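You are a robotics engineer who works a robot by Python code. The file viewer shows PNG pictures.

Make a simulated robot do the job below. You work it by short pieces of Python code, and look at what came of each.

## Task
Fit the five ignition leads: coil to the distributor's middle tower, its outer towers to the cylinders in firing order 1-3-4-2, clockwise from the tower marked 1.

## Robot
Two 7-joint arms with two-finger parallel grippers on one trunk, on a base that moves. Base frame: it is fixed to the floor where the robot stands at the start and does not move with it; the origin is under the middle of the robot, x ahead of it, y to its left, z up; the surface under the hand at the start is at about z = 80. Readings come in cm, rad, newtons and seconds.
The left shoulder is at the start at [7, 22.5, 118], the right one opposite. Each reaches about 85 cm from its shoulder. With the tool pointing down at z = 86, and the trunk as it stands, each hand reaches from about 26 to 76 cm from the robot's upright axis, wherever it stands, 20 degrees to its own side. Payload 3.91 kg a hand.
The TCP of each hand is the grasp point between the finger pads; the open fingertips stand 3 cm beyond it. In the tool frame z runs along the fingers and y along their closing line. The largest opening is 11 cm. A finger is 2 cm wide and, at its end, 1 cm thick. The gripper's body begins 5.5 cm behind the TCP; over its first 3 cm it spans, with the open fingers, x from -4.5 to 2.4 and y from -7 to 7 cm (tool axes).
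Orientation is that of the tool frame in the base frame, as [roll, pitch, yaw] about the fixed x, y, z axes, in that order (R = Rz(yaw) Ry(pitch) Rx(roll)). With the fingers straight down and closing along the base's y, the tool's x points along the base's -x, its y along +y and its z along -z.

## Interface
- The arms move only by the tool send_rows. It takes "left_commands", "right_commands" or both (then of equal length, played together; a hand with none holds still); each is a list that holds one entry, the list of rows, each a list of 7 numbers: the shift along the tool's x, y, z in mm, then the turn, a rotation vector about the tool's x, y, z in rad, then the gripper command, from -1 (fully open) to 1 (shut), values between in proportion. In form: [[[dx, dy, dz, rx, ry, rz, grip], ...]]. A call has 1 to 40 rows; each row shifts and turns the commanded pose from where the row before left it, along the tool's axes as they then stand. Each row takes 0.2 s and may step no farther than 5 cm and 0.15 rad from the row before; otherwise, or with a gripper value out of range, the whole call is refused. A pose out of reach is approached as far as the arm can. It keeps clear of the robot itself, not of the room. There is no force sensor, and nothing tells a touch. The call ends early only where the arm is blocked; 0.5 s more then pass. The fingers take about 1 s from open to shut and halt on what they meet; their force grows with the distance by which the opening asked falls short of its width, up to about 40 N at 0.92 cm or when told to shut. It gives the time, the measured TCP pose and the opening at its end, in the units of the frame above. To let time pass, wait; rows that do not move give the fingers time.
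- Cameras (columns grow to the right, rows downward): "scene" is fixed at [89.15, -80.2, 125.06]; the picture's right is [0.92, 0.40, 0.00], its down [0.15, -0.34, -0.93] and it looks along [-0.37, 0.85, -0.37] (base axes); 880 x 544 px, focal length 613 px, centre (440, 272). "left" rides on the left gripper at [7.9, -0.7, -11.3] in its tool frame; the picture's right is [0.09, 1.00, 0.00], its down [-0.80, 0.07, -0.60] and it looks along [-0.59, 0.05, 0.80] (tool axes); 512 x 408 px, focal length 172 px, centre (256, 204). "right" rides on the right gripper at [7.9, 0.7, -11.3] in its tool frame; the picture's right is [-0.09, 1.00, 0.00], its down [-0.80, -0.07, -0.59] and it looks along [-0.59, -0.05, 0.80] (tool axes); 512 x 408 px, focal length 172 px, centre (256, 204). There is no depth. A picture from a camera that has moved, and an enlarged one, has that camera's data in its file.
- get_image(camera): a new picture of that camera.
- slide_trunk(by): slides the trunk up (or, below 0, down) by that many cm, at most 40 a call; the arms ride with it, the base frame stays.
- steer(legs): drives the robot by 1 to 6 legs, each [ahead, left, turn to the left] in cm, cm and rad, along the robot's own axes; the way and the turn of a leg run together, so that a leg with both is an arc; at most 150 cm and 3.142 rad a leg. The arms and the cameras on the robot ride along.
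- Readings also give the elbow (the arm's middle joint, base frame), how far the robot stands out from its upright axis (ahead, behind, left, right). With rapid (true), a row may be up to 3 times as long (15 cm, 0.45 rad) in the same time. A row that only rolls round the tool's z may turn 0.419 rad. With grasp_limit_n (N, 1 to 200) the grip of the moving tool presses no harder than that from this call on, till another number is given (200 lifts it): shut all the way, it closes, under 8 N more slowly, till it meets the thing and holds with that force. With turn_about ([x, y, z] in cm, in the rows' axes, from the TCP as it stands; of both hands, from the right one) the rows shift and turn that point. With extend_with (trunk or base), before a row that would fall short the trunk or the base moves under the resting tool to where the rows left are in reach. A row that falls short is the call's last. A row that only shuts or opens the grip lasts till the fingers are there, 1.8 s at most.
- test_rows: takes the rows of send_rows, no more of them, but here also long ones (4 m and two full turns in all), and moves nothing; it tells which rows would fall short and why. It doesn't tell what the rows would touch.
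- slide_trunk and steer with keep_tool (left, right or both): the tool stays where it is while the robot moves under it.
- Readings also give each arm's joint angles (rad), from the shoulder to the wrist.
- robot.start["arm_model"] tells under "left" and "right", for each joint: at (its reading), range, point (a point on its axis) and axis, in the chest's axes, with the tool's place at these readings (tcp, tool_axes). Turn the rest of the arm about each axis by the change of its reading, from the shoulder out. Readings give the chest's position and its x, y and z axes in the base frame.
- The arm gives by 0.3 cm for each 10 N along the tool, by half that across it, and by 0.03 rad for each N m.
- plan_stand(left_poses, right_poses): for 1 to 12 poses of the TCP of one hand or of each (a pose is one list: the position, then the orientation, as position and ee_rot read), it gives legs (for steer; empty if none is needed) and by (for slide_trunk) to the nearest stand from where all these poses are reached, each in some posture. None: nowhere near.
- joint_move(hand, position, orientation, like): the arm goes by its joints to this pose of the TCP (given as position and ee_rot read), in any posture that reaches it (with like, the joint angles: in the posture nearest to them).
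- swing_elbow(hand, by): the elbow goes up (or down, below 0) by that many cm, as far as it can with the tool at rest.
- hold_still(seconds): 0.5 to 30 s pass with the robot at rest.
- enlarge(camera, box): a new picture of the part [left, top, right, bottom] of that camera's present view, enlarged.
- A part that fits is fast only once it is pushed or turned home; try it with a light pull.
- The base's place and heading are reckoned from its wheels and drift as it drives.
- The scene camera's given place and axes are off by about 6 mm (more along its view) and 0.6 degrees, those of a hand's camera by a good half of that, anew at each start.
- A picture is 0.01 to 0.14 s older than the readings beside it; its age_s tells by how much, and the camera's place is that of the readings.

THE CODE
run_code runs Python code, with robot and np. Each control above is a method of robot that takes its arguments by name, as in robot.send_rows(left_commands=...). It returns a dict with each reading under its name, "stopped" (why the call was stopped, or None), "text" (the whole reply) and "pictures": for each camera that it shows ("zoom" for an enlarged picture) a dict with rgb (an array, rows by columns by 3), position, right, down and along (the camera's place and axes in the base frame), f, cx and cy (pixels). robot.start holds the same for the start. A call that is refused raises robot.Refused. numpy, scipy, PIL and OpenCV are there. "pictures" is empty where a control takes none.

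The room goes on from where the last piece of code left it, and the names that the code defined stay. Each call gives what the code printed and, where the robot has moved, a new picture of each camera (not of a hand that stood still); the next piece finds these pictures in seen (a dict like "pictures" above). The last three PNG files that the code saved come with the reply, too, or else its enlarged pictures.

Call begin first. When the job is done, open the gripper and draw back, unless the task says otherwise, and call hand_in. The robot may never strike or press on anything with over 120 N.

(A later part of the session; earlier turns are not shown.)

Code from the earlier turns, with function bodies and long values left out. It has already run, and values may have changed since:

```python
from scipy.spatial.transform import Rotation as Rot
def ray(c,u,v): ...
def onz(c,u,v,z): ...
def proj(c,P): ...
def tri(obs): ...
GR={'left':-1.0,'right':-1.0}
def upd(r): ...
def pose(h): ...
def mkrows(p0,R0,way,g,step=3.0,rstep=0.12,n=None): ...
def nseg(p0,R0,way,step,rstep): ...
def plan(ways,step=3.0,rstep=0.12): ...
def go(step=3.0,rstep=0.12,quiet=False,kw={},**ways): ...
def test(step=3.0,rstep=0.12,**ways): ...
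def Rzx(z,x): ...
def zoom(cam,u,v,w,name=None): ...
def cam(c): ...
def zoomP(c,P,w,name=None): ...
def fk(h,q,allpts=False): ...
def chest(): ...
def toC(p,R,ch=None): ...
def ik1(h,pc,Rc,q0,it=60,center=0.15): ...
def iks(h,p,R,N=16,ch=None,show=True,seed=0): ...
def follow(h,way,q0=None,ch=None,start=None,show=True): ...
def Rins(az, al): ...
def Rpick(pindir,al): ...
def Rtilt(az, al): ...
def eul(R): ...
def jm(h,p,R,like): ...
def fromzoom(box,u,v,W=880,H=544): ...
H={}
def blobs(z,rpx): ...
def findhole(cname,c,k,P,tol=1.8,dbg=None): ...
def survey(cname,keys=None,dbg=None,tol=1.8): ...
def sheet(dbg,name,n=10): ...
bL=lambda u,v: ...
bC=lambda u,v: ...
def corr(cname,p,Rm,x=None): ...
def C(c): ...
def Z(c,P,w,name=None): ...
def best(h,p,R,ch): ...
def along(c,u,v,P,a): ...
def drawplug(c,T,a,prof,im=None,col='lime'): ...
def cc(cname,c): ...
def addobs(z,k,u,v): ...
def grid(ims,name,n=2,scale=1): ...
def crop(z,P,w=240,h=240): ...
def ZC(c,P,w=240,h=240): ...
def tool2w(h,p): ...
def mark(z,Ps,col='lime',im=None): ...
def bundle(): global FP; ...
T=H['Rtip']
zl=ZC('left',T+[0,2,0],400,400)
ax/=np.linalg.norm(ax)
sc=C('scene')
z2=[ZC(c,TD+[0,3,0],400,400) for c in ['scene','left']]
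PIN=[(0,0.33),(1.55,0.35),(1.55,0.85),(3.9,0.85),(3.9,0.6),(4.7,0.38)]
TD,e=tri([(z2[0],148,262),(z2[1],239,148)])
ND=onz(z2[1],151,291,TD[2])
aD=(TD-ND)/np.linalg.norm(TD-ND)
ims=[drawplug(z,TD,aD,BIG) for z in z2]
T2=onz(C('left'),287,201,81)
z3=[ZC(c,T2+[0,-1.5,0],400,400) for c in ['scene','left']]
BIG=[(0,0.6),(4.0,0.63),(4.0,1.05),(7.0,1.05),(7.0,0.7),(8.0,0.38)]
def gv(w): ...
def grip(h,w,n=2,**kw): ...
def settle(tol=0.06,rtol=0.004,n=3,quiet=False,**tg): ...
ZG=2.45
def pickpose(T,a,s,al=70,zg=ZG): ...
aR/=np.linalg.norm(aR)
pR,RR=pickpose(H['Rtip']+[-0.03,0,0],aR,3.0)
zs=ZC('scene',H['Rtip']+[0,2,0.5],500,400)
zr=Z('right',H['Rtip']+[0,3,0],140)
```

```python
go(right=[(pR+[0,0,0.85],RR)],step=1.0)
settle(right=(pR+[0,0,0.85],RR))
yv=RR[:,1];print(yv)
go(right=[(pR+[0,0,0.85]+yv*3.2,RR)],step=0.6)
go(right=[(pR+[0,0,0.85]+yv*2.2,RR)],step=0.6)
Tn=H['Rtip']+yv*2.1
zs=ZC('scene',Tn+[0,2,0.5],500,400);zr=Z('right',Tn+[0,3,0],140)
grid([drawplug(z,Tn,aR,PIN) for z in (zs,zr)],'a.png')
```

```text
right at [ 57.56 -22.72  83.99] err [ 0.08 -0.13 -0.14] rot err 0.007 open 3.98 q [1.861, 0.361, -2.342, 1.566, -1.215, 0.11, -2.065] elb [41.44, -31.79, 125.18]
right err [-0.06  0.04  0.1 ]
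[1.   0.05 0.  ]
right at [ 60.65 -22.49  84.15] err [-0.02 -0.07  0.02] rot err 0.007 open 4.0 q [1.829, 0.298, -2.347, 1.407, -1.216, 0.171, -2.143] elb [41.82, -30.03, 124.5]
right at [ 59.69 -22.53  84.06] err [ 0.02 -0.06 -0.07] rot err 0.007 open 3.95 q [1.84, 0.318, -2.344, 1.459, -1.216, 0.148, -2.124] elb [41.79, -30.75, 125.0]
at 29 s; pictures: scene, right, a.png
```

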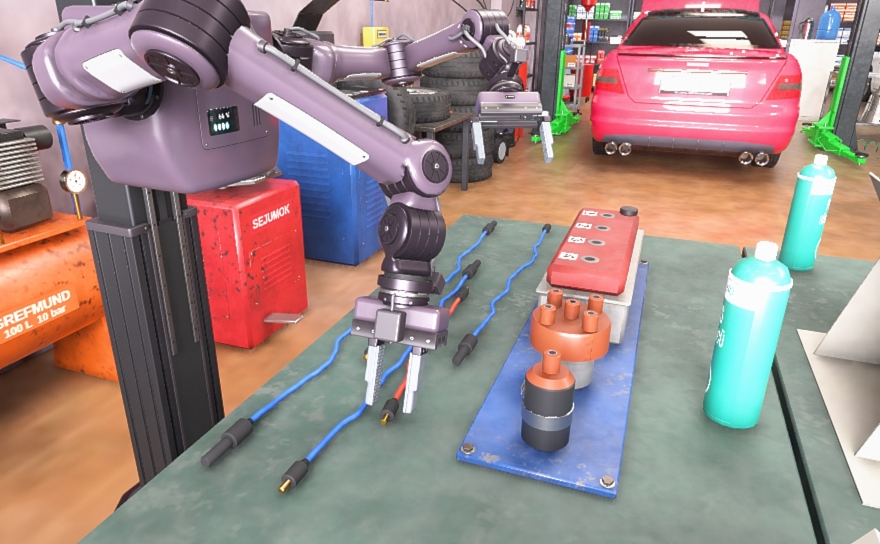

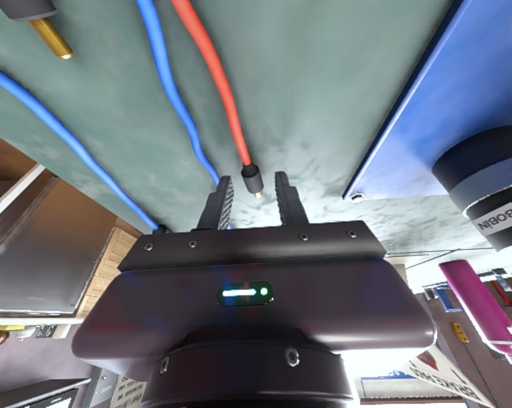

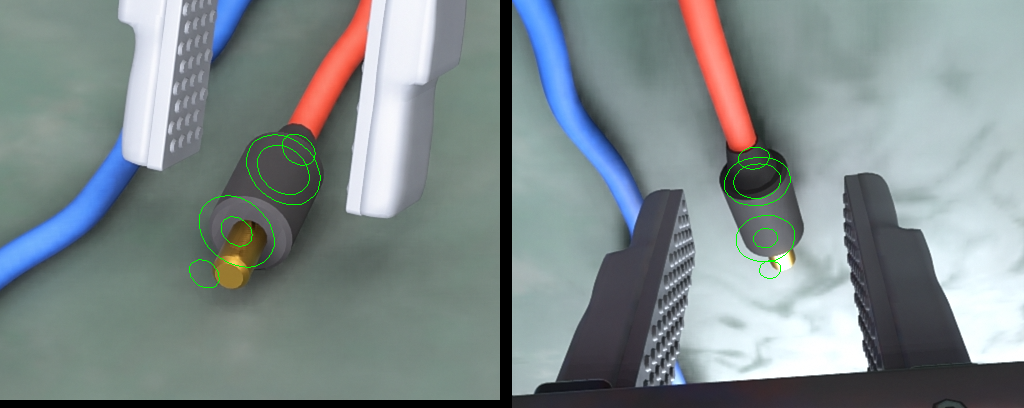

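```python
Tn=onz(zs,230,274,81.0);Nn=onz(zr,228,143,81.0);an=(Tn-Nn)/np.linalg.norm(Tn-Nn);print(Tn,Nn,an,np.linalg.norm(Tn-Nn))
pR,RR=pickpose(Tn,an,3.0)
go(right=[(pR+[0,0,0.85],RR)],step=0.6,rstep=0.06)
grip('right',2.6)
go(right=[(pR,RR)],step=0.4);settle(right=(pR,RR),tol=0.1,rtol=0.01)
zs=ZC('scene',Tn+[0,2,0.5],500,400);zr=Z('right',Tn+[0,3,0],100)
grid([drawplug(z,Tn,an,PIN) for z in (zs,zr)],'a.png')
```

```text
[ 60.31 -26.13  81.  ] [ 59.25 -21.09  81.  ] [ 0.21 -0.98  0.  ] 5.145683735875488
right at [ 59.57 -22.35  84.29] err [0.05 0.02 0.14] rot err 0.009 open 3.95 q [1.866, 0.337, -2.344, 1.524, -1.201, 0.094, -2.227] elb [41.42, -31.21, 125.04]
right opening 2.59 None
right at [ 59.45 -22.42  83.33] err [-0.07 -0.05  0.03] rot err 0.007 open 2.59 q [1.848, 0.347, -2.347, 1.518, -1.18, 0.087, -2.232] elb [41.22, -31.52, 124.85]
right err [-0.07 -0.05  0.03]
at 32 s; pictures: scene, right, a.png
```

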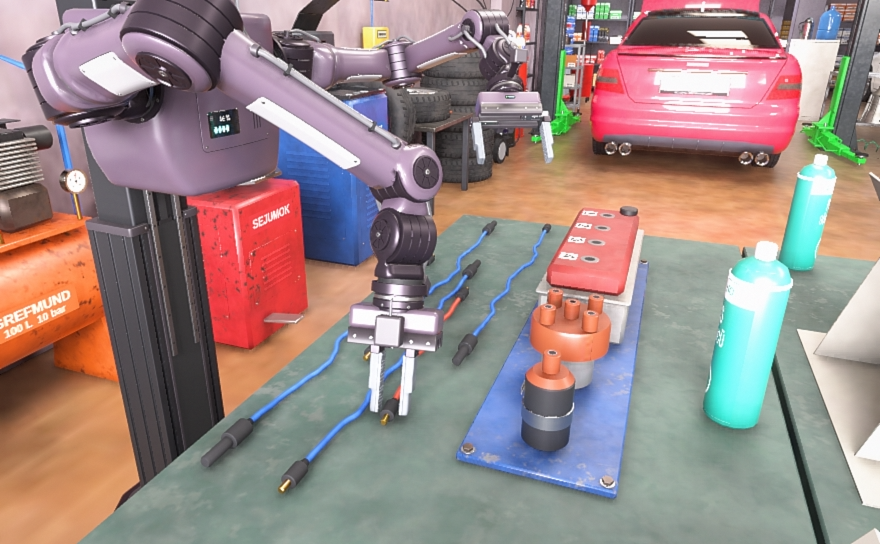

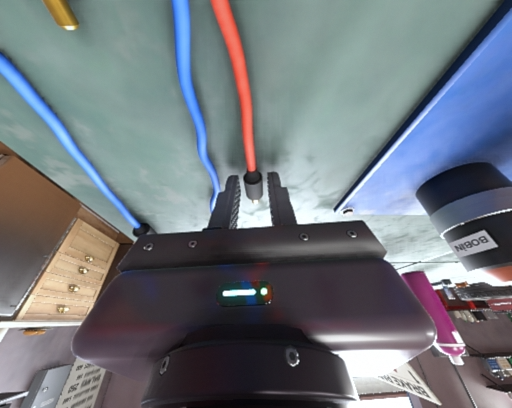

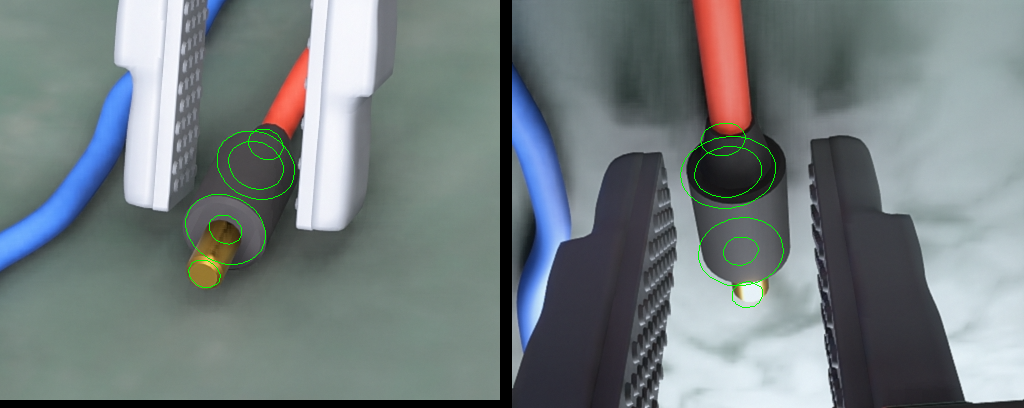

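```python
grip('right',None,n=3)
zs=ZC('scene',Tn+[0,2,0.5],500,400);zr=Z('right',Tn+[0,3,0],100)
grid([drawplug(z,Tn,an,PIN) for z in (zs,zr)],'a.png')
T2=onz(z3[1],172,234,81);N2=onz(z3[1],229,130,81);a2=(T2-N2)/np.linalg.norm(T2-N2);print(T2,N2,a2,np.linalg.norm(T2-N2))
pL,RL=pickpose(T2,a2,3.0)
grip('left',4.0)
wl=[([57,24,98],Rins(-85,10)),(pL+[0,3,8],RL),(pL+[0,0,3],RL)]
follow('left',wl);test(left=wl)
```

```text
right opening 1.53 None
[54.99 16.09 81.  ] [55.33 11.24 81.  ] [-0.07  1.    0.  ] 4.863568544891069
left opening 3.99 None
   left [57. 24. 98.] worst err 0.00 minmargin 0.08 [ 1.93  0.9  -1.88  1.69 -1.39  0.33 -2.25] elbow [ 32.71  44.87 124.74]
   left [55.26 15.26 91.3 ] worst err 0.00 minmargin 0.09 [ 1.99  0.22 -2.22  1.6  -1.37  0.32 -1.84] elbow [ 41.18  27.55 129.01]
   left [55.26 12.26 86.3 ] worst err 0.00 minmargin 0.14 [ 1.88  0.1  -2.26  1.5  -1.3   0.29 -1.78] elbow [ 42.57  24.16 125.98]
14 every row is in reach
at 36 s; pictures: scene, right, left, a.png
```

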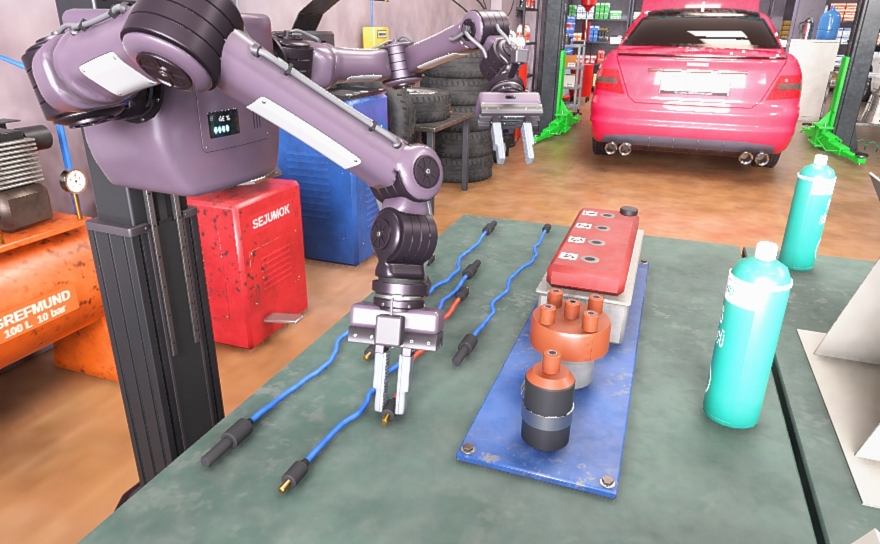

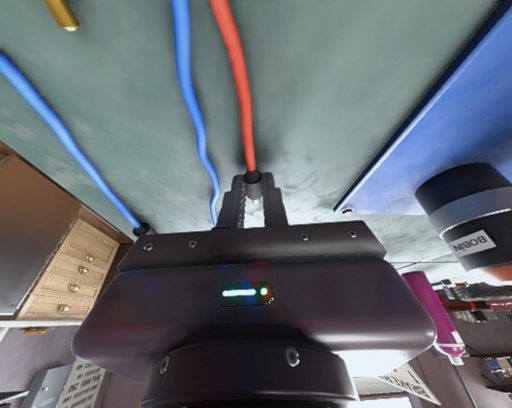

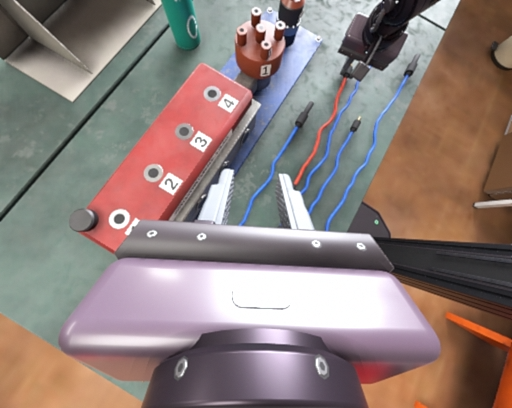

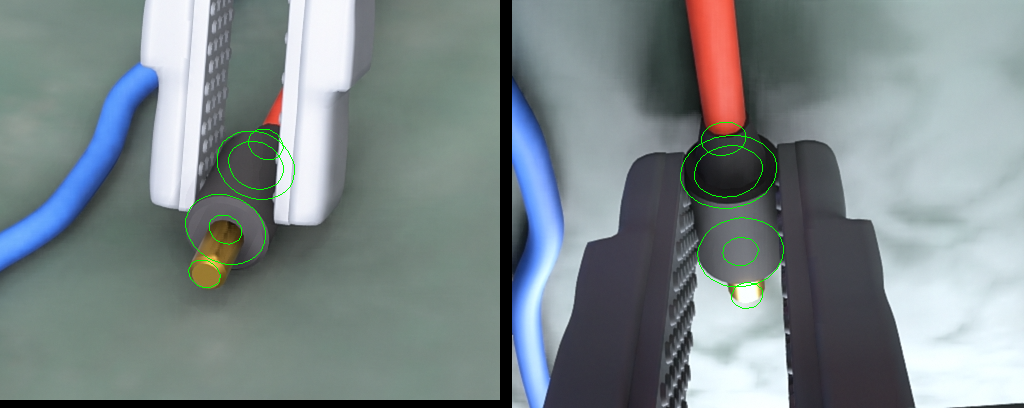

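```python
go(left=wl)
zr=Z('left',T2+[0,-3,0],140);zs=ZC('scene',T2+[0,-2,0.5],500,400)
grid([drawplug(z,T2,a2,PIN) for z in (zs,zr)],'a.png')
```

```text
left at [55.35 12.27 86.23] err [ 0.09  0.01 -0.07] rot err 0.006 open 3.99 q [1.899, 0.094, -2.286, 1.532, -1.264, 0.302, -1.744] elb [42.57, 23.79, 126.84]
at 39 s; pictures: scene, left, a.png
```

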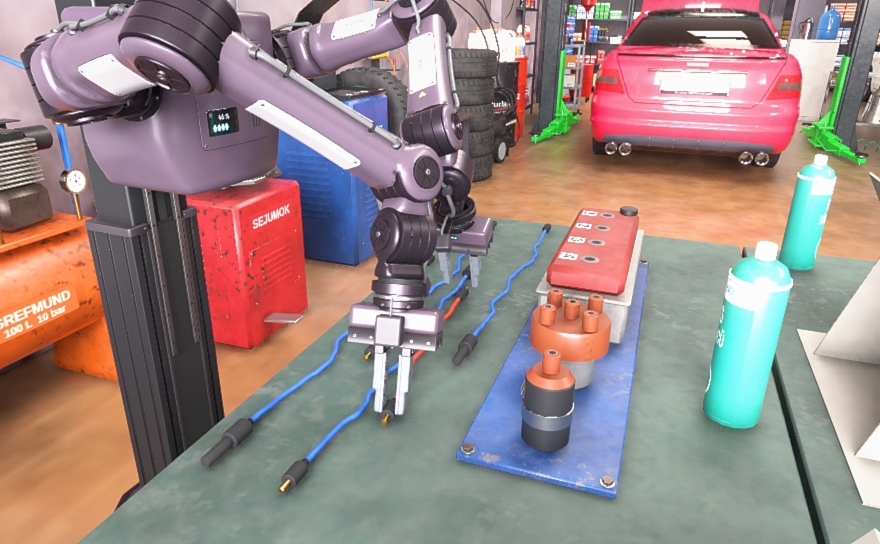

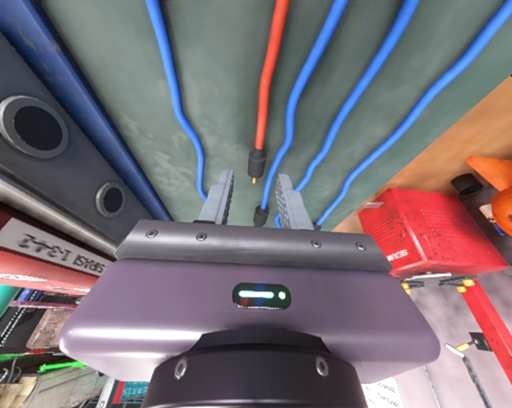

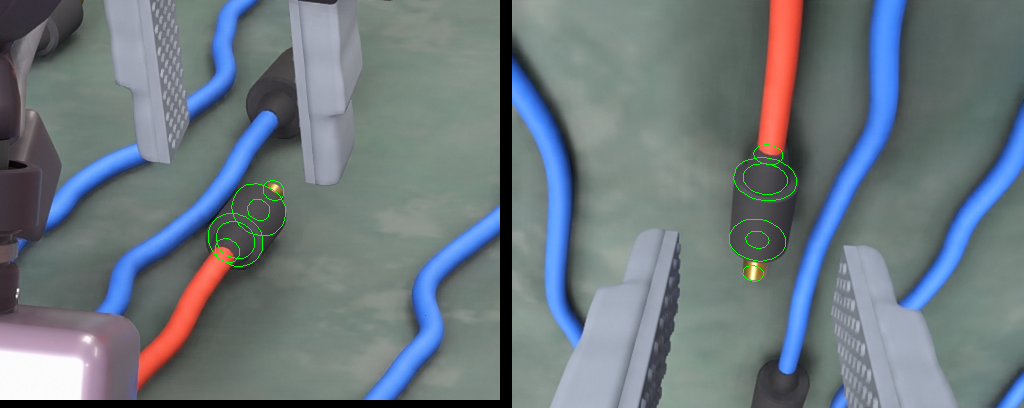

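```python
yv=-RL[:,1];print(yv)
go(left=[(pL+[0,0,0.85],RL)],step=1.0)
go(left=[(pL+[0,0,0.85]+yv*2.8,RL)],step=0.6)
go(left=[(pL+[0,0,0.85]+yv*1.8,RL)],step=0.6)
Tm=T2+yv*1.9
zr=Z('left',Tm+[0,-3,0],100);zs=ZC('scene',Tm+[0,-2,0.5],500,400)
grid([drawplug(z,Tm,a2,PIN) for z in (zs,zr)],'a.png')
```

```text
[1.   0.07 0.  ]
left at [55.21 12.28 84.2 ] err [-0.05  0.02  0.05] rot err 0.007 open 3.99 q [1.857, 0.086, -2.304, 1.51, -1.239, 0.274, -1.74] elb [42.76, 23.28, 125.54]
left at [58.01 12.34 84.27] err [-0.04 -0.12  0.12] rot err 0.007 open 3.99 q [1.836, 0.045, -2.334, 1.377, -1.234, 0.325, -1.836] elb [42.87, 22.33, 125.13]
left at [57.06 12.31 84.1 ] err [ 0.01 -0.08 -0.05] rot err 0.008 open 3.99 q [1.838, 0.052, -2.325, 1.408, -1.243, 0.314, -1.808] elb [42.6, 22.67, 125.24]
at 43 s; pictures: scene, left, a.png
```

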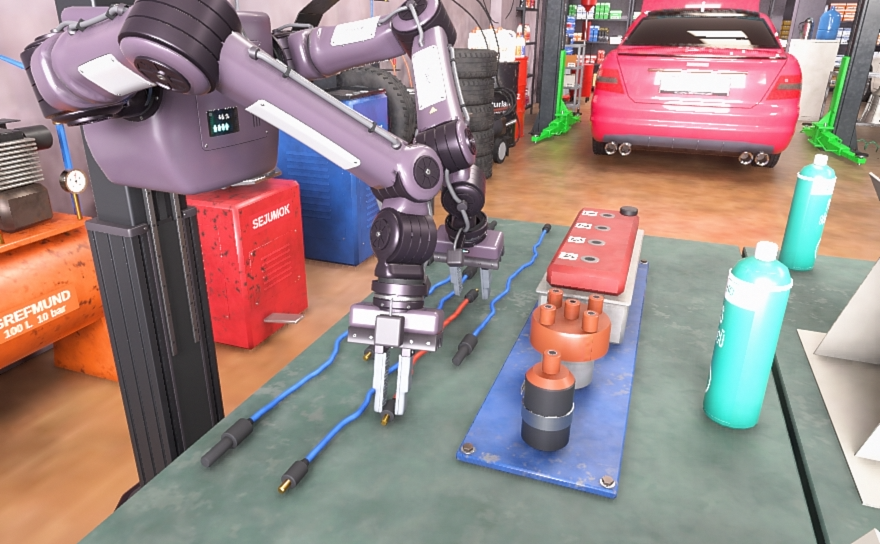

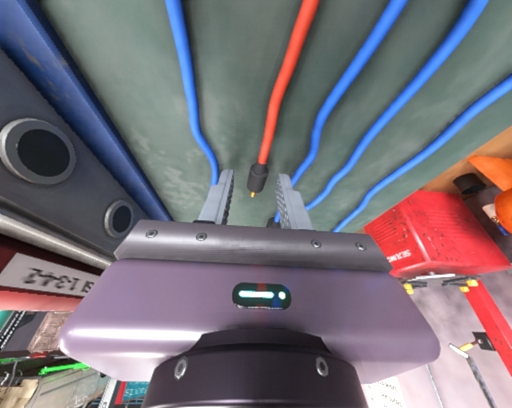

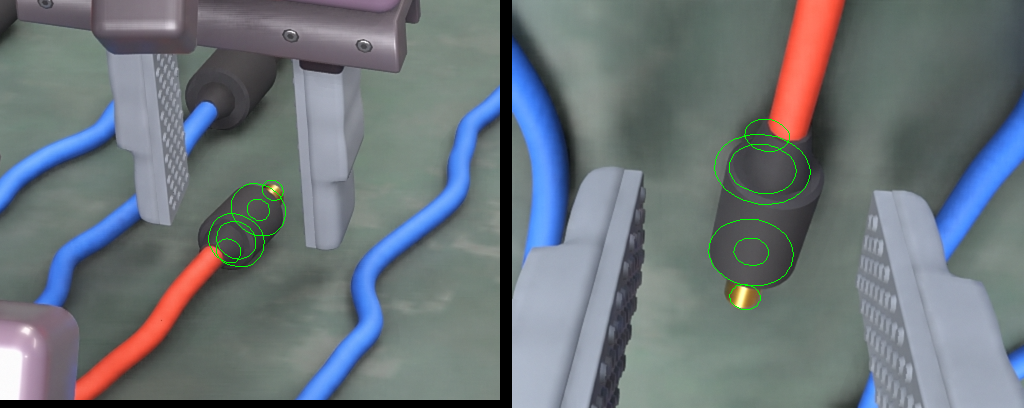

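```python
Tm=onz(zr,741-512,297,81.0);Nm=onz(zr,790-512,134,81.0);am=(Tm-Nm)/np.linalg.norm(Tm-Nm);print(Tm,Nm,am,np.linalg.norm(Tm-Nm))
pL,RL=pickpose(Tm,am,3.0)
go(left=[(pL+[0,0,0.85],RL)],step=0.6,rstep=0.06)
grip('left',2.6)
go(left=[(pL+[0,0,-0.05],RL)],step=0.4);settle(left=(pL+[0,0,-0.05],RL),tol=0.1,rtol=0.01)
grip('left',None,n=3)
zr=Z('left',Tm+[0,-3,0],100);zs=ZC('scene',Tm+[0,-2,0.5],500,400)
grid([drawplug(z,Tm,am,PIN) for z in (zs,zr)],'a.png')
def w2tool(h,P): p,R=pose(h);return R.T@(np.array(P)-p)
HELD={'left':(w2tool('left',Tm),pose('left')[1].T@am),'right':(w2tool('right',Tn),pose('right')[1].T@an)};print(HELD)
```

```text
[56.97 16.24 81.  ] [56.83 11.44 81.  ] [0.03 1.   0.  ] 4.8051130860825655
left at [56.89 12.59 84.26] err [0.03 0.18 0.11] rot err 0.004 open 3.99 q [1.859, 0.07, -2.332, 1.471, -1.211, 0.267, -1.854] elb [42.85, 23.02, 125.92]
left opening 2.62 None
left at [57.17 12.43 83.23] err [ 0.31  0.02 -0.02] rot err 0.007 open 2.62 q [1.838, 0.063, -2.339, 1.449, -1.197, 0.258, -1.859] elb [42.92, 23.04, 125.3]
left err [ 0.14 -0.12 -0.18]
left opening 1.57 None
{'left': (array([-2.99,  0.11,  3.29]), array([-0.94,  0.  ,  0.34])), 'right': (array([-2.73,  0.11,  3.41]), array([-0.94,  0.  ,  0.34]))}
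at 49 s; pictures: scene, left, a.png
```

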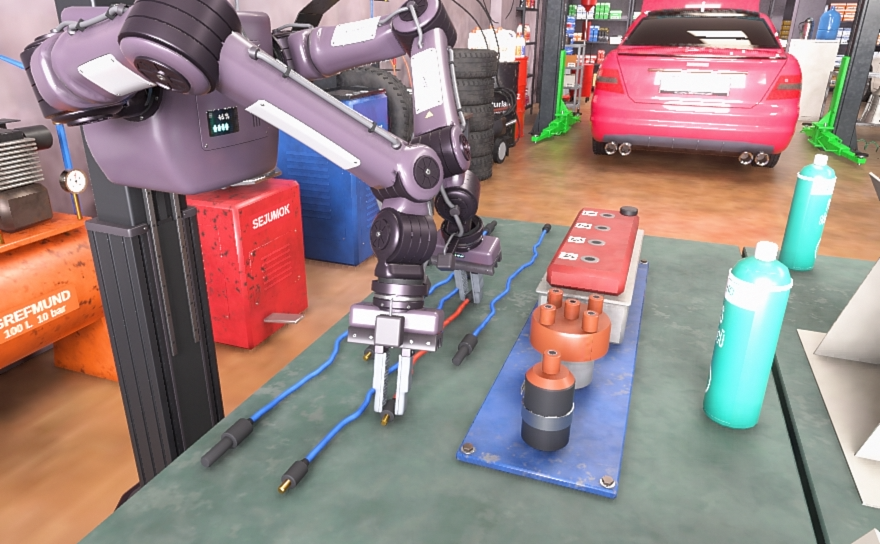

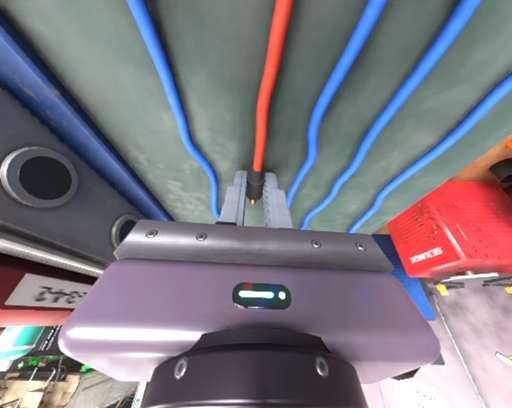

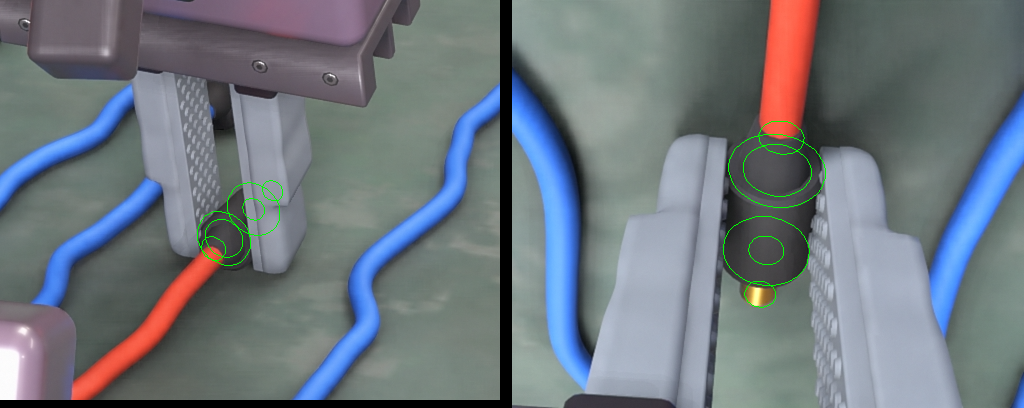

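```python
def Rarc(side,th,rho,al=70):
    # side -1: pin toward -y, +1: toward +y; th: pin dip (deg); rho: roll of the fingers toward +x about the pin
    t=np.radians(th);a=np.array([0,side*np.cos(t),-np.sin(t)]);n=np.array([0,-side*np.sin(t),-np.cos(t)])
    n=n*np.cos(np.radians(rho))+np.array([1,0,0])*np.sin(np.radians(rho));b=np.radians(al)
    return Rzx(a*np.cos(b)+n*np.sin(b),-a)
def gp(G,R): return (np.array(G,float)-R[:,2]*ZG,R)
pr,Rr=pose('right');pl,Rl=pose('left')
wr=[(pr+[0,0.8,5],Rr)];wl=[(pl+[0,-0.8,5],Rl)]
yc=-5
for th,rho,sp,z,x,yc in [(15,5,34,92,59,-5),(45,25,29,97,60,-7),(70,45,23,100,63,-10),(90,65,18,101,67,-13)]:
    wr.append(gp([x,yc-sp/2,z],Rarc(-1,th,rho)));wl.append(gp([x,yc+sp/2,z],Rarc(1,th,rho)))
follow('right',wr);follow('left',wl);test(right=wr,left=wl)
go(right=wr[:2],left=wl[:2],step=2)
```

```text
right [ 59.45 -21.71  88.3 ] worst err 0.00 minmargin 0.16 [ 1.9   0.37 -2.25  1.53 -1.31  0.11 -2.26] elbow [ 40.86 -32.18 126.31]
   right [ 58.8  -21.78  94.43] worst err 0.00 minmargin 0.17 [ 2.02  0.62 -2.13  1.68 -1.28  0.21 -2.12] elbow [ 36.78 -38.88 128.25]
   right [ 59.03 -22.38  99.07] worst err 0.00 minmargin 0.23 [ 1.86  1.19 -1.81  1.96 -0.99  0.08 -2.08] elbow [ 26.1  -49.77 121.58]
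   right [ 61.37 -22.74 101.34] worst err 0.00 minmargin 0.45 [ 1.54  1.41 -1.62  2.07 -0.51 -0.02 -1.9 ] elbow [ 20.08 -52.01 117.99]
   right [ 64.91 -22.97 101.84] worst err 0.00 minmargin 0.44 [ 1.29  1.38 -1.53  2.07 -0.13 -0.27 -1.65] elbow [ 20.77 -51.77 116.25]
   left [56.97 11.5  88.06] worst err 0.00 minmargin 0.16 [ 1.9   0.08 -2.26  1.46 -1.31  0.31 -1.91] elbow [ 42.33  23.12 126.97]
   left [58.8  11.78 94.43] worst err 0.00 minmargin 0.19 [ 2.02  0.36 -2.13  1.62 -1.22  0.29 -1.91] elbow [ 39.86  31.14 129.92]
   left [59.03  8.38 99.07] worst err 0.00 minmargin 0.29 [ 1.86  0.81 -1.82  1.97 -0.95 -0.06 -1.73] elbow [ 34.76  42.8  124.21]
   left [ 61.37   2.74 101.34] worst err 0.00 minmargin 0.45 [ 1.55  0.87 -1.62  2.06 -0.58 -0.47 -1.58] elbow [ 34.52  43.84 117.82]
   left [ 64.91  -3.03 101.84] worst err 0.00 minmargin 0.47 [ 1.32  0.64 -1.56  1.94 -0.21 -0.88 -1.52] elbow [ 38.05  38.59 112.21]
21 every row is in reach
right at [ 58.87 -21.55  94.47] err [0.07 0.23 0.04] rot err 0.005 open 1.53 q [2.046, 0.623, -2.154, 1.703, -1.264, 0.215, -2.1] elb [36.35, -38.62, 128.92]
left at [58.62 11.86 94.49] err [-0.18  0.08  0.06] rot err 0.010 open 0.0 q [2.082, 0.346, -2.196, 1.672, -1.148, 0.318, -1.854] elb [39.44, 31.05, 131.5]
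at 51 s; pictures: scene, right, left
```

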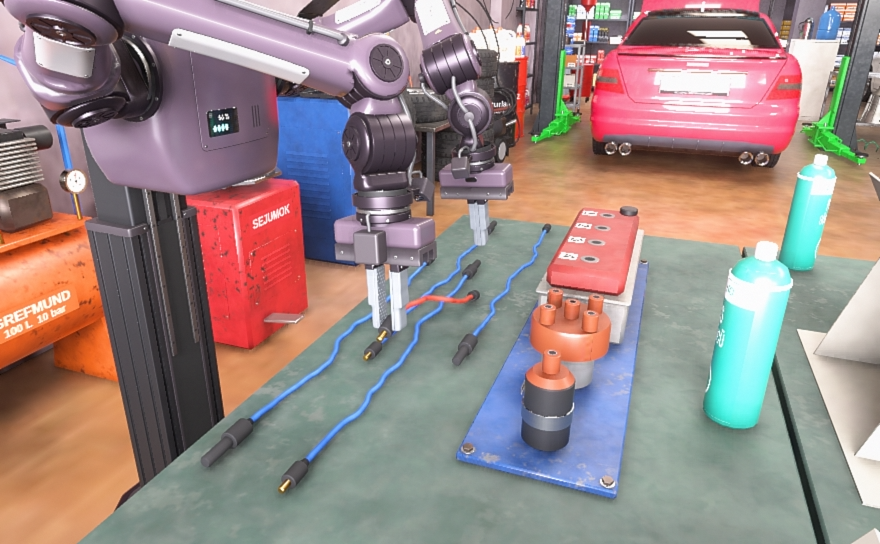

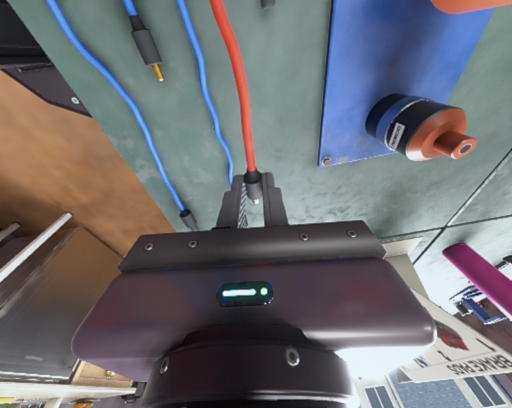

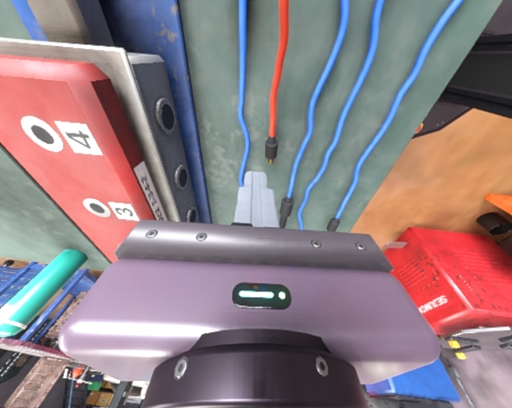

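```python
def held(h): p,R=pose(h);return p+R@HELD[h][0],R@HELD[h][1]
Th,ah=held('right')
zs=ZC('scene',Th-ah*2,500,400);zr=Z('right',Th-ah*3,100)
Tq=onz(C('left'),270,163,81);print(Tq)
zl=Z('left',Tq+[0,-2,0],86);zs2=ZC('scene',Tq+[0,-2,0.5],500,400)
grid([drawplug(z,Th,ah,PIN) for z in (zs,zr)]+[zs2,zl],'a.png')
```

```text
[57.12 15.61 81.  ]
at 51 s; pictures: a.png
```

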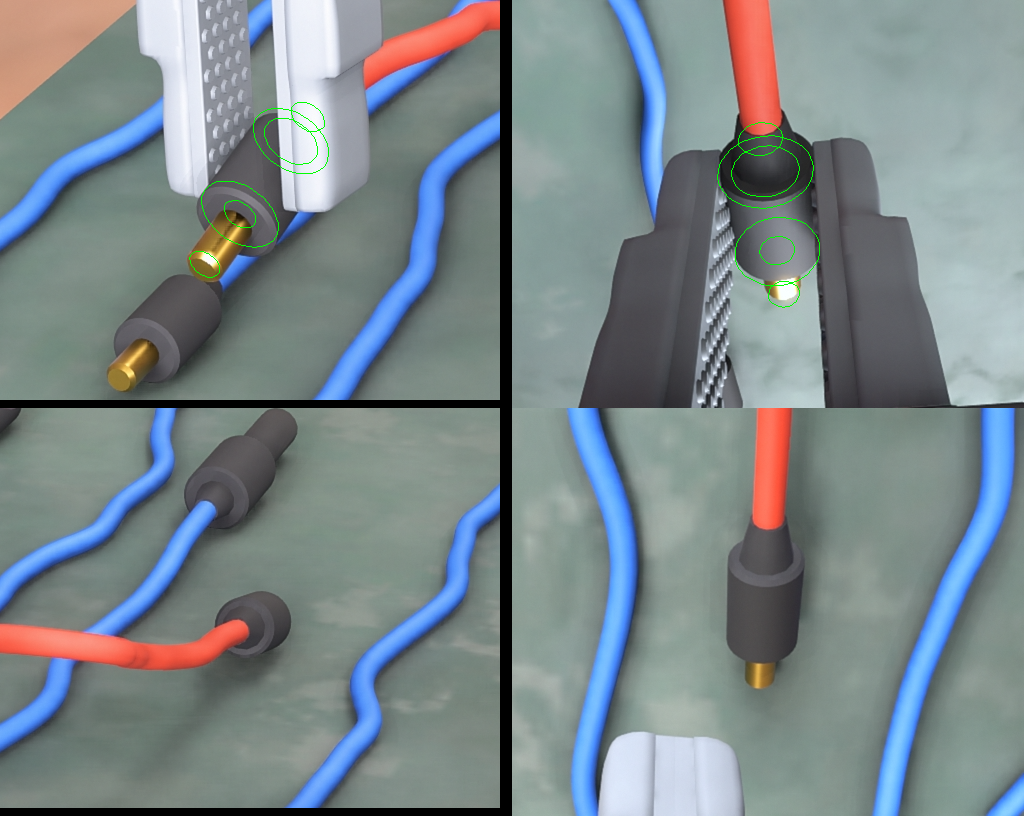

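```python
def handzoom(h): return cc(h,zoom(h,255,186,86))
z0=handzoom('right')
go(right=[(pR+[0,0,1.0],RR)],step=2)
z1=handzoom('right')
r=upd(robot.hold_still(seconds=4));print(r['right_opening'])
z2_=handzoom('right')
Th,ah=held('right')
grid([z0,z1,z2_,ZC('scene',Th-ah*2,500,400)],'a.png')
```

```text
right at [ 59.36 -22.18  84.38] err [-0.16  0.19  0.08] rot err 0.003 open 1.53 q [1.852, 0.36, -2.316, 1.534, -1.216, 0.068, -2.232] elb [41.57, -31.64, 124.97]
1.53
at 57 s; pictures: scene, right, a.png
```

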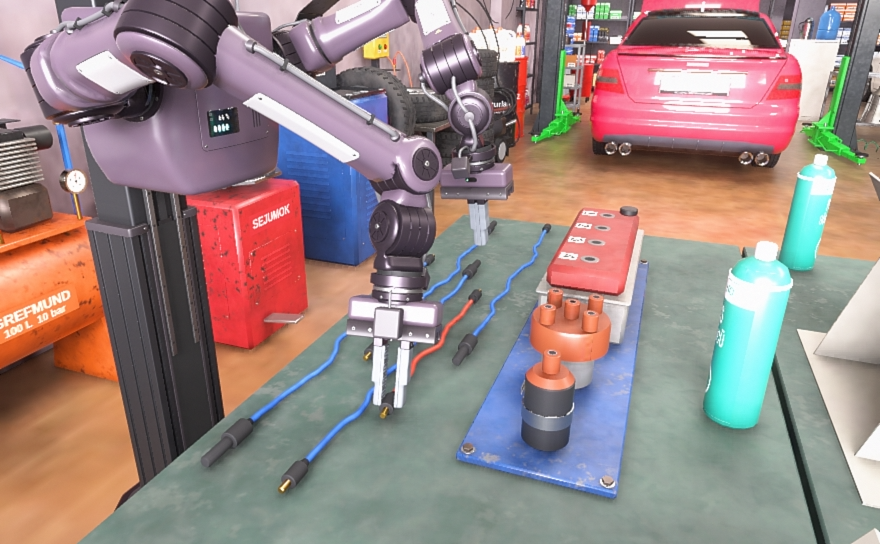

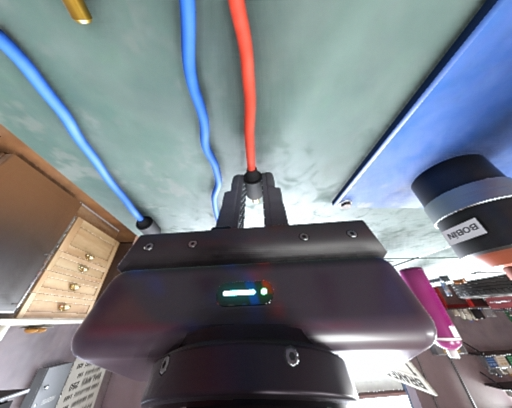

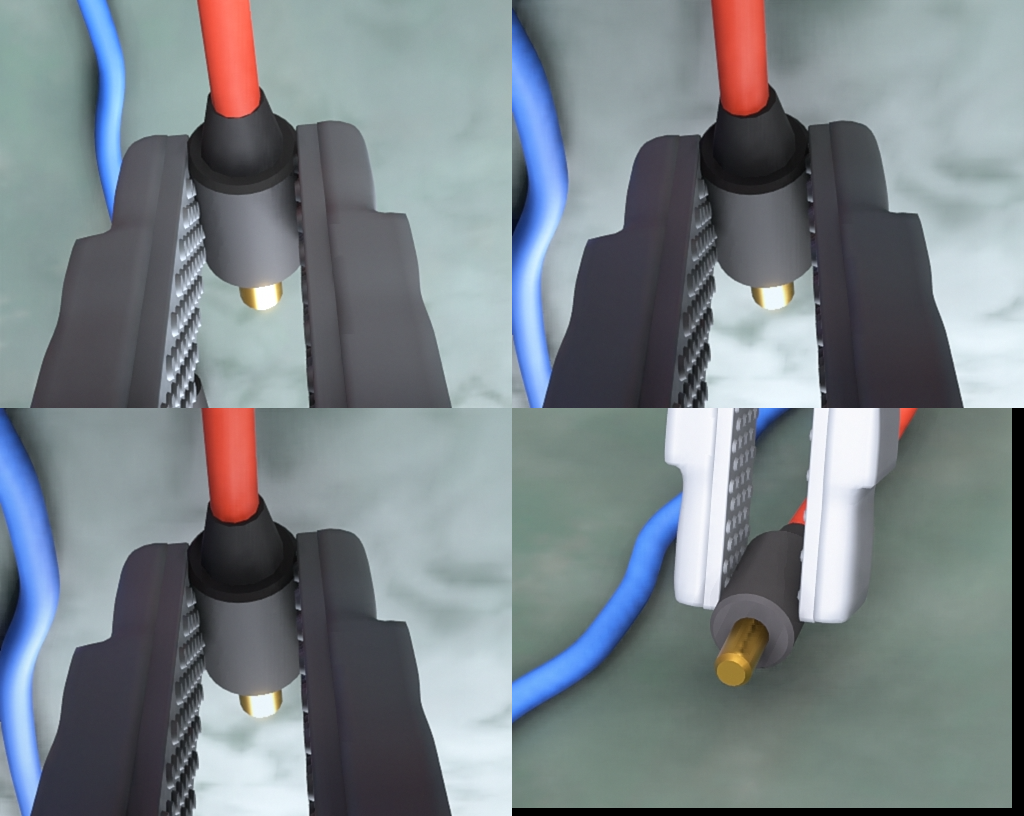

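```python
grip('left',3.5)
wr=[gp([59.3,-21.5,86],Rarc(-1,0,0)),gp([59,-20,94],Rarc(-1,5,0))]
go(right=wr,step=1.0,rstep=0.05)
robot.hold_still(seconds=1)
Tq=np.array([57,15.5,81.]);zl=Z('left',Tq+[0,-2,0],86);zs2=ZC('scene',Tq+[0,-2,0.5],500,400)
grid([zs2,zl,handzoom('right')],'a.png')
```

```text
left opening 3.53 None
right at [ 59.23 -19.33  96.42] err [0.23 0.04 0.05] rot err 0.002 open 1.53 q [2.11, 0.342, -2.265, 1.569, -1.333, 0.386, -2.077] elb [38.81, -31.24, 131.98]
at 62 s; pictures: scene, right, left, a.png
```

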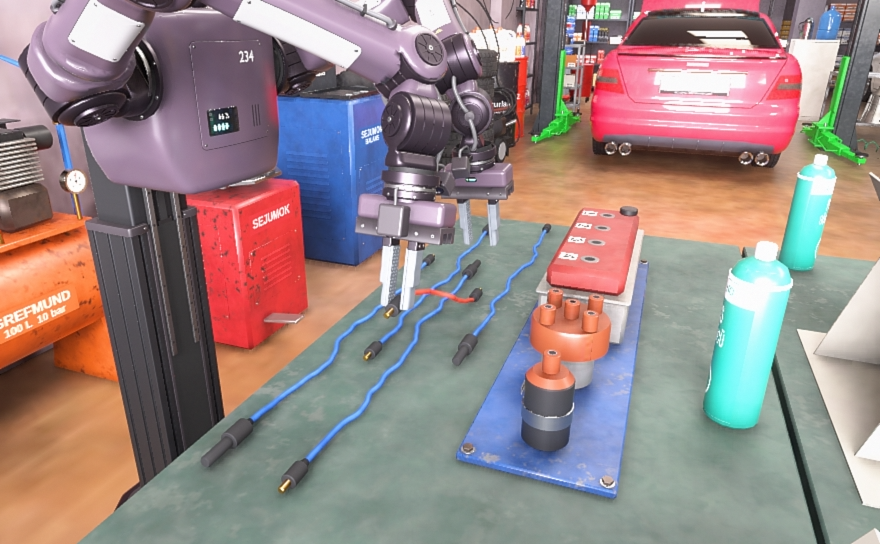

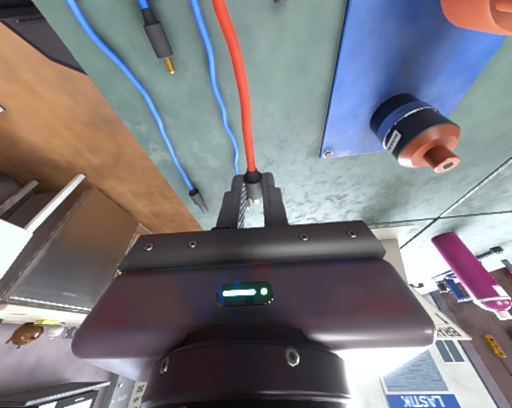

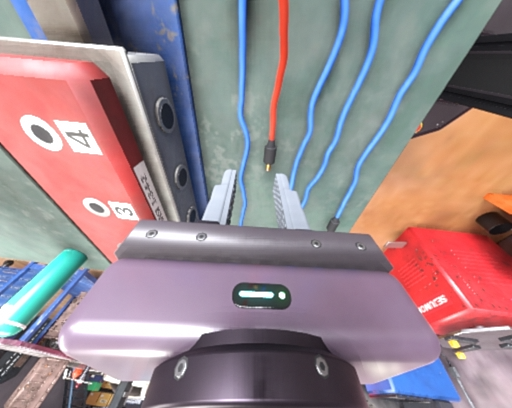

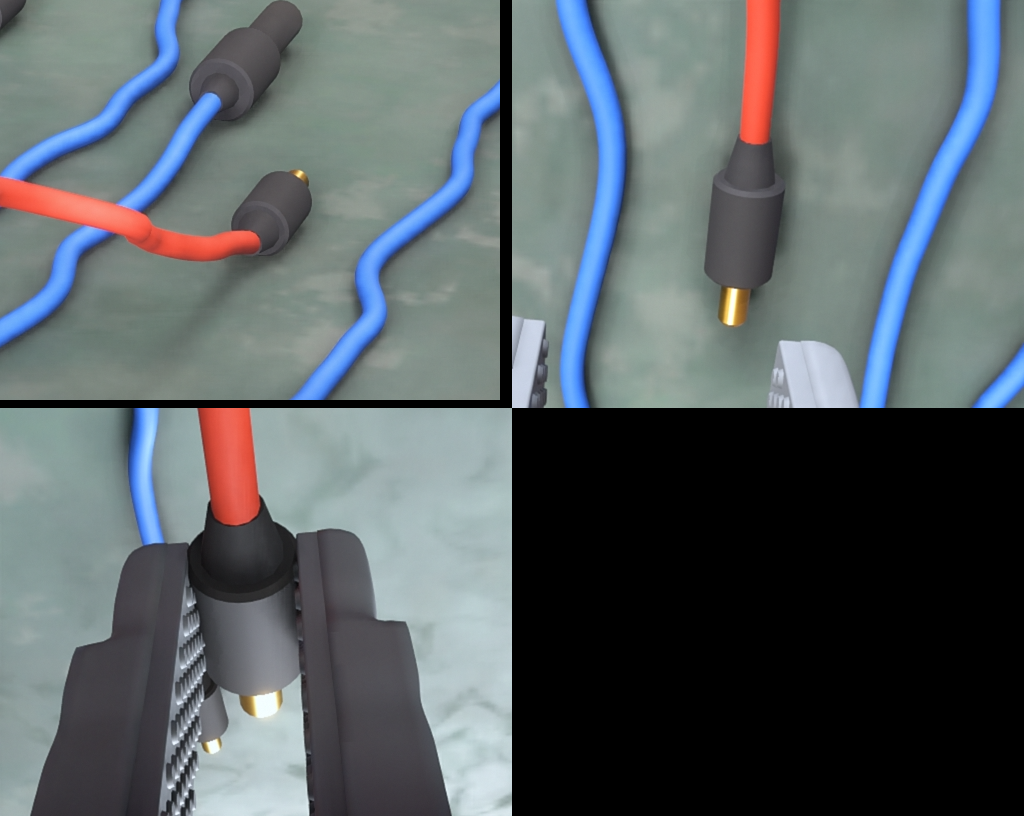

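```python
go(left=[(pose('left')[0]+[0,5,2],pose('left')[1])])
wr=[gp([59,-18,101],Rarc(-1,5,0))]
follow('right',wr);test(right=wr)
go(right=wr,step=1.0,rstep=0.05)
robot.hold_still(seconds=1)
Tq=np.array([57,14.5,81.]);zl=Z('left',Tq+[0,-2,0],86);zs2=ZC('scene',Tq+[0,-2,0.5],500,400)
grid([zs2,zl,handzoom('right')],'a.png')
```

```text
left at [58.59 16.88 96.35] err [ 0.08 -0.02 -0.24] rot err 0.000 open 3.53 q [2.15, 0.475, -2.234, 1.724, -1.169, 0.328, -1.951] elb [36.97, 35.0, 132.76]
   right [ 59.   -17.37 103.37] worst err 0.00 minmargin 0.10 [ 2.27  0.25 -2.3   1.53 -1.37  0.58 -2.11] elbow [ 37.   -28.58 136.33]
3 every row is in reach
right at [ 58.87 -17.43 103.4 ] err [-0.13 -0.06  0.03] rot err 0.004 open 1.53 q [2.313, 0.241, -2.339, 1.573, -1.321, 0.602, -2.077] elb [36.24, -28.27, 137.37]
at 67 s; pictures: scene, right, left, a.png
```

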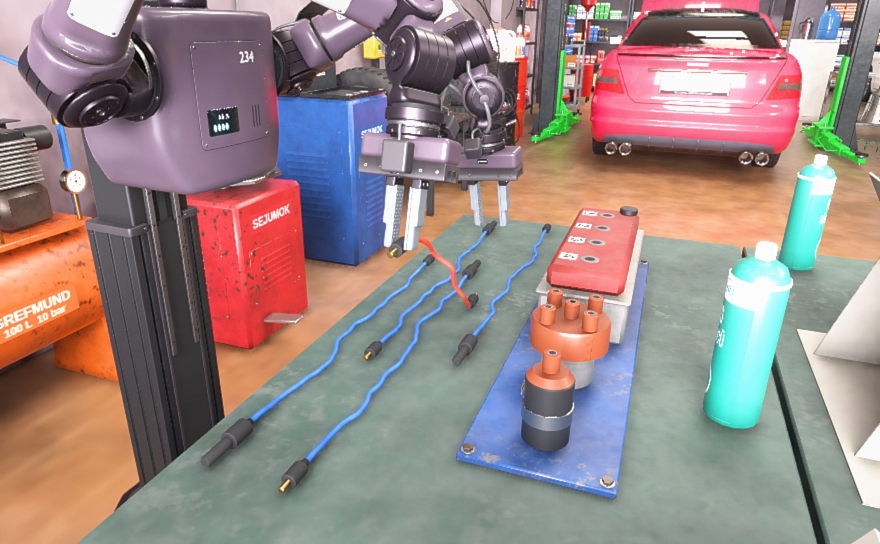

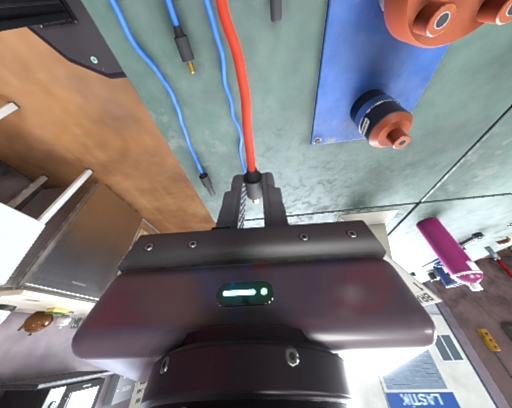

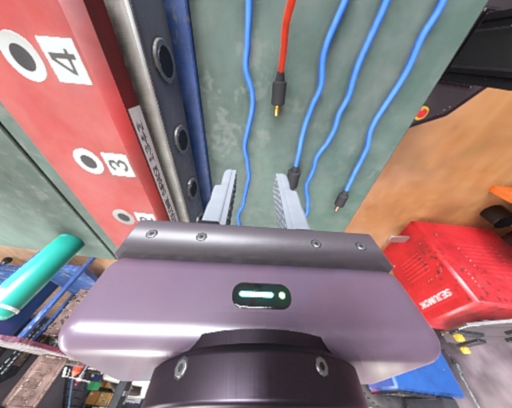

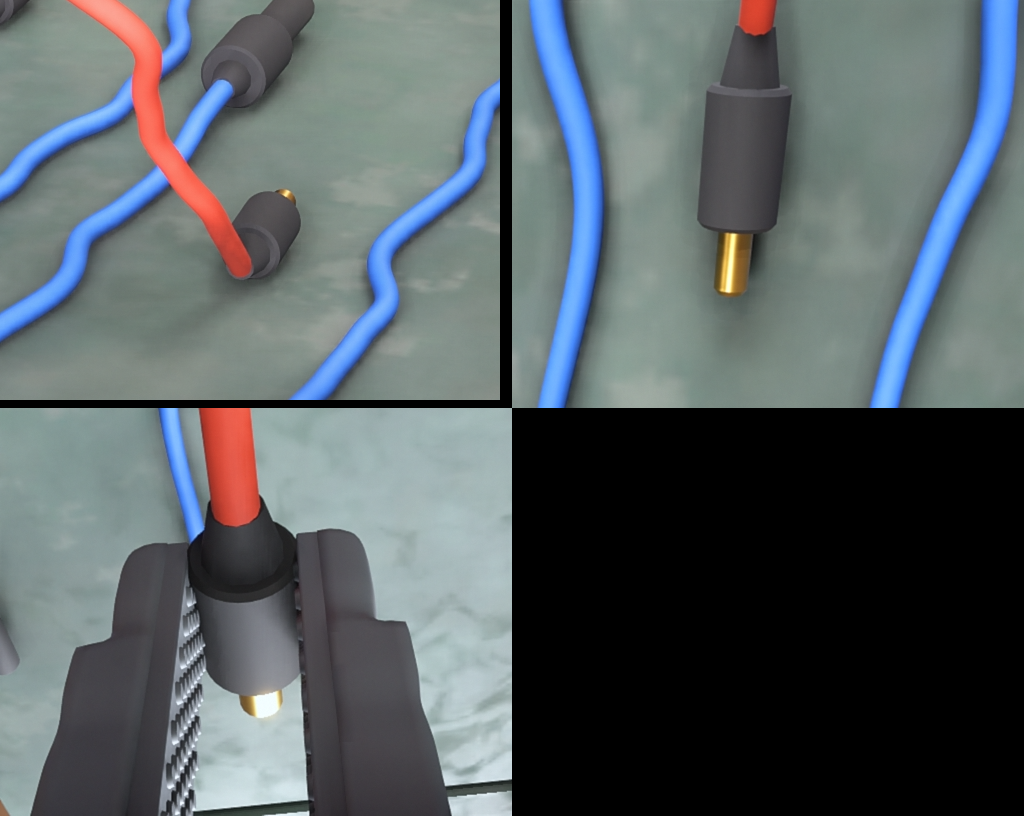

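```python
zA=cc('scene',zoom('scene',440,275,160,'a.png'))
z=zl;Tq,e=tri([(zs2,286,196),(zl,731-512,290)]);Nq,e2=tri([(zs2,240,268),(zl,756-512,30)]);print(Tq,e,Nq,e2)
Th,ah=held('right');print('right neck',Th-ah*4.7,np.linalg.norm(Th-ah*4.7-Nq))
zB=cc('right',zoom('right',240,100,260,'b.png'))
```

```text
[57.46 14.37 80.95] [0.02, 0.02] [57.87  9.55 80.72] [0.03, 0.03]
right neck [ 58.97 -16.27 101.18] 32.964490721691206
at 67 s; pictures: a.png, b.png
```

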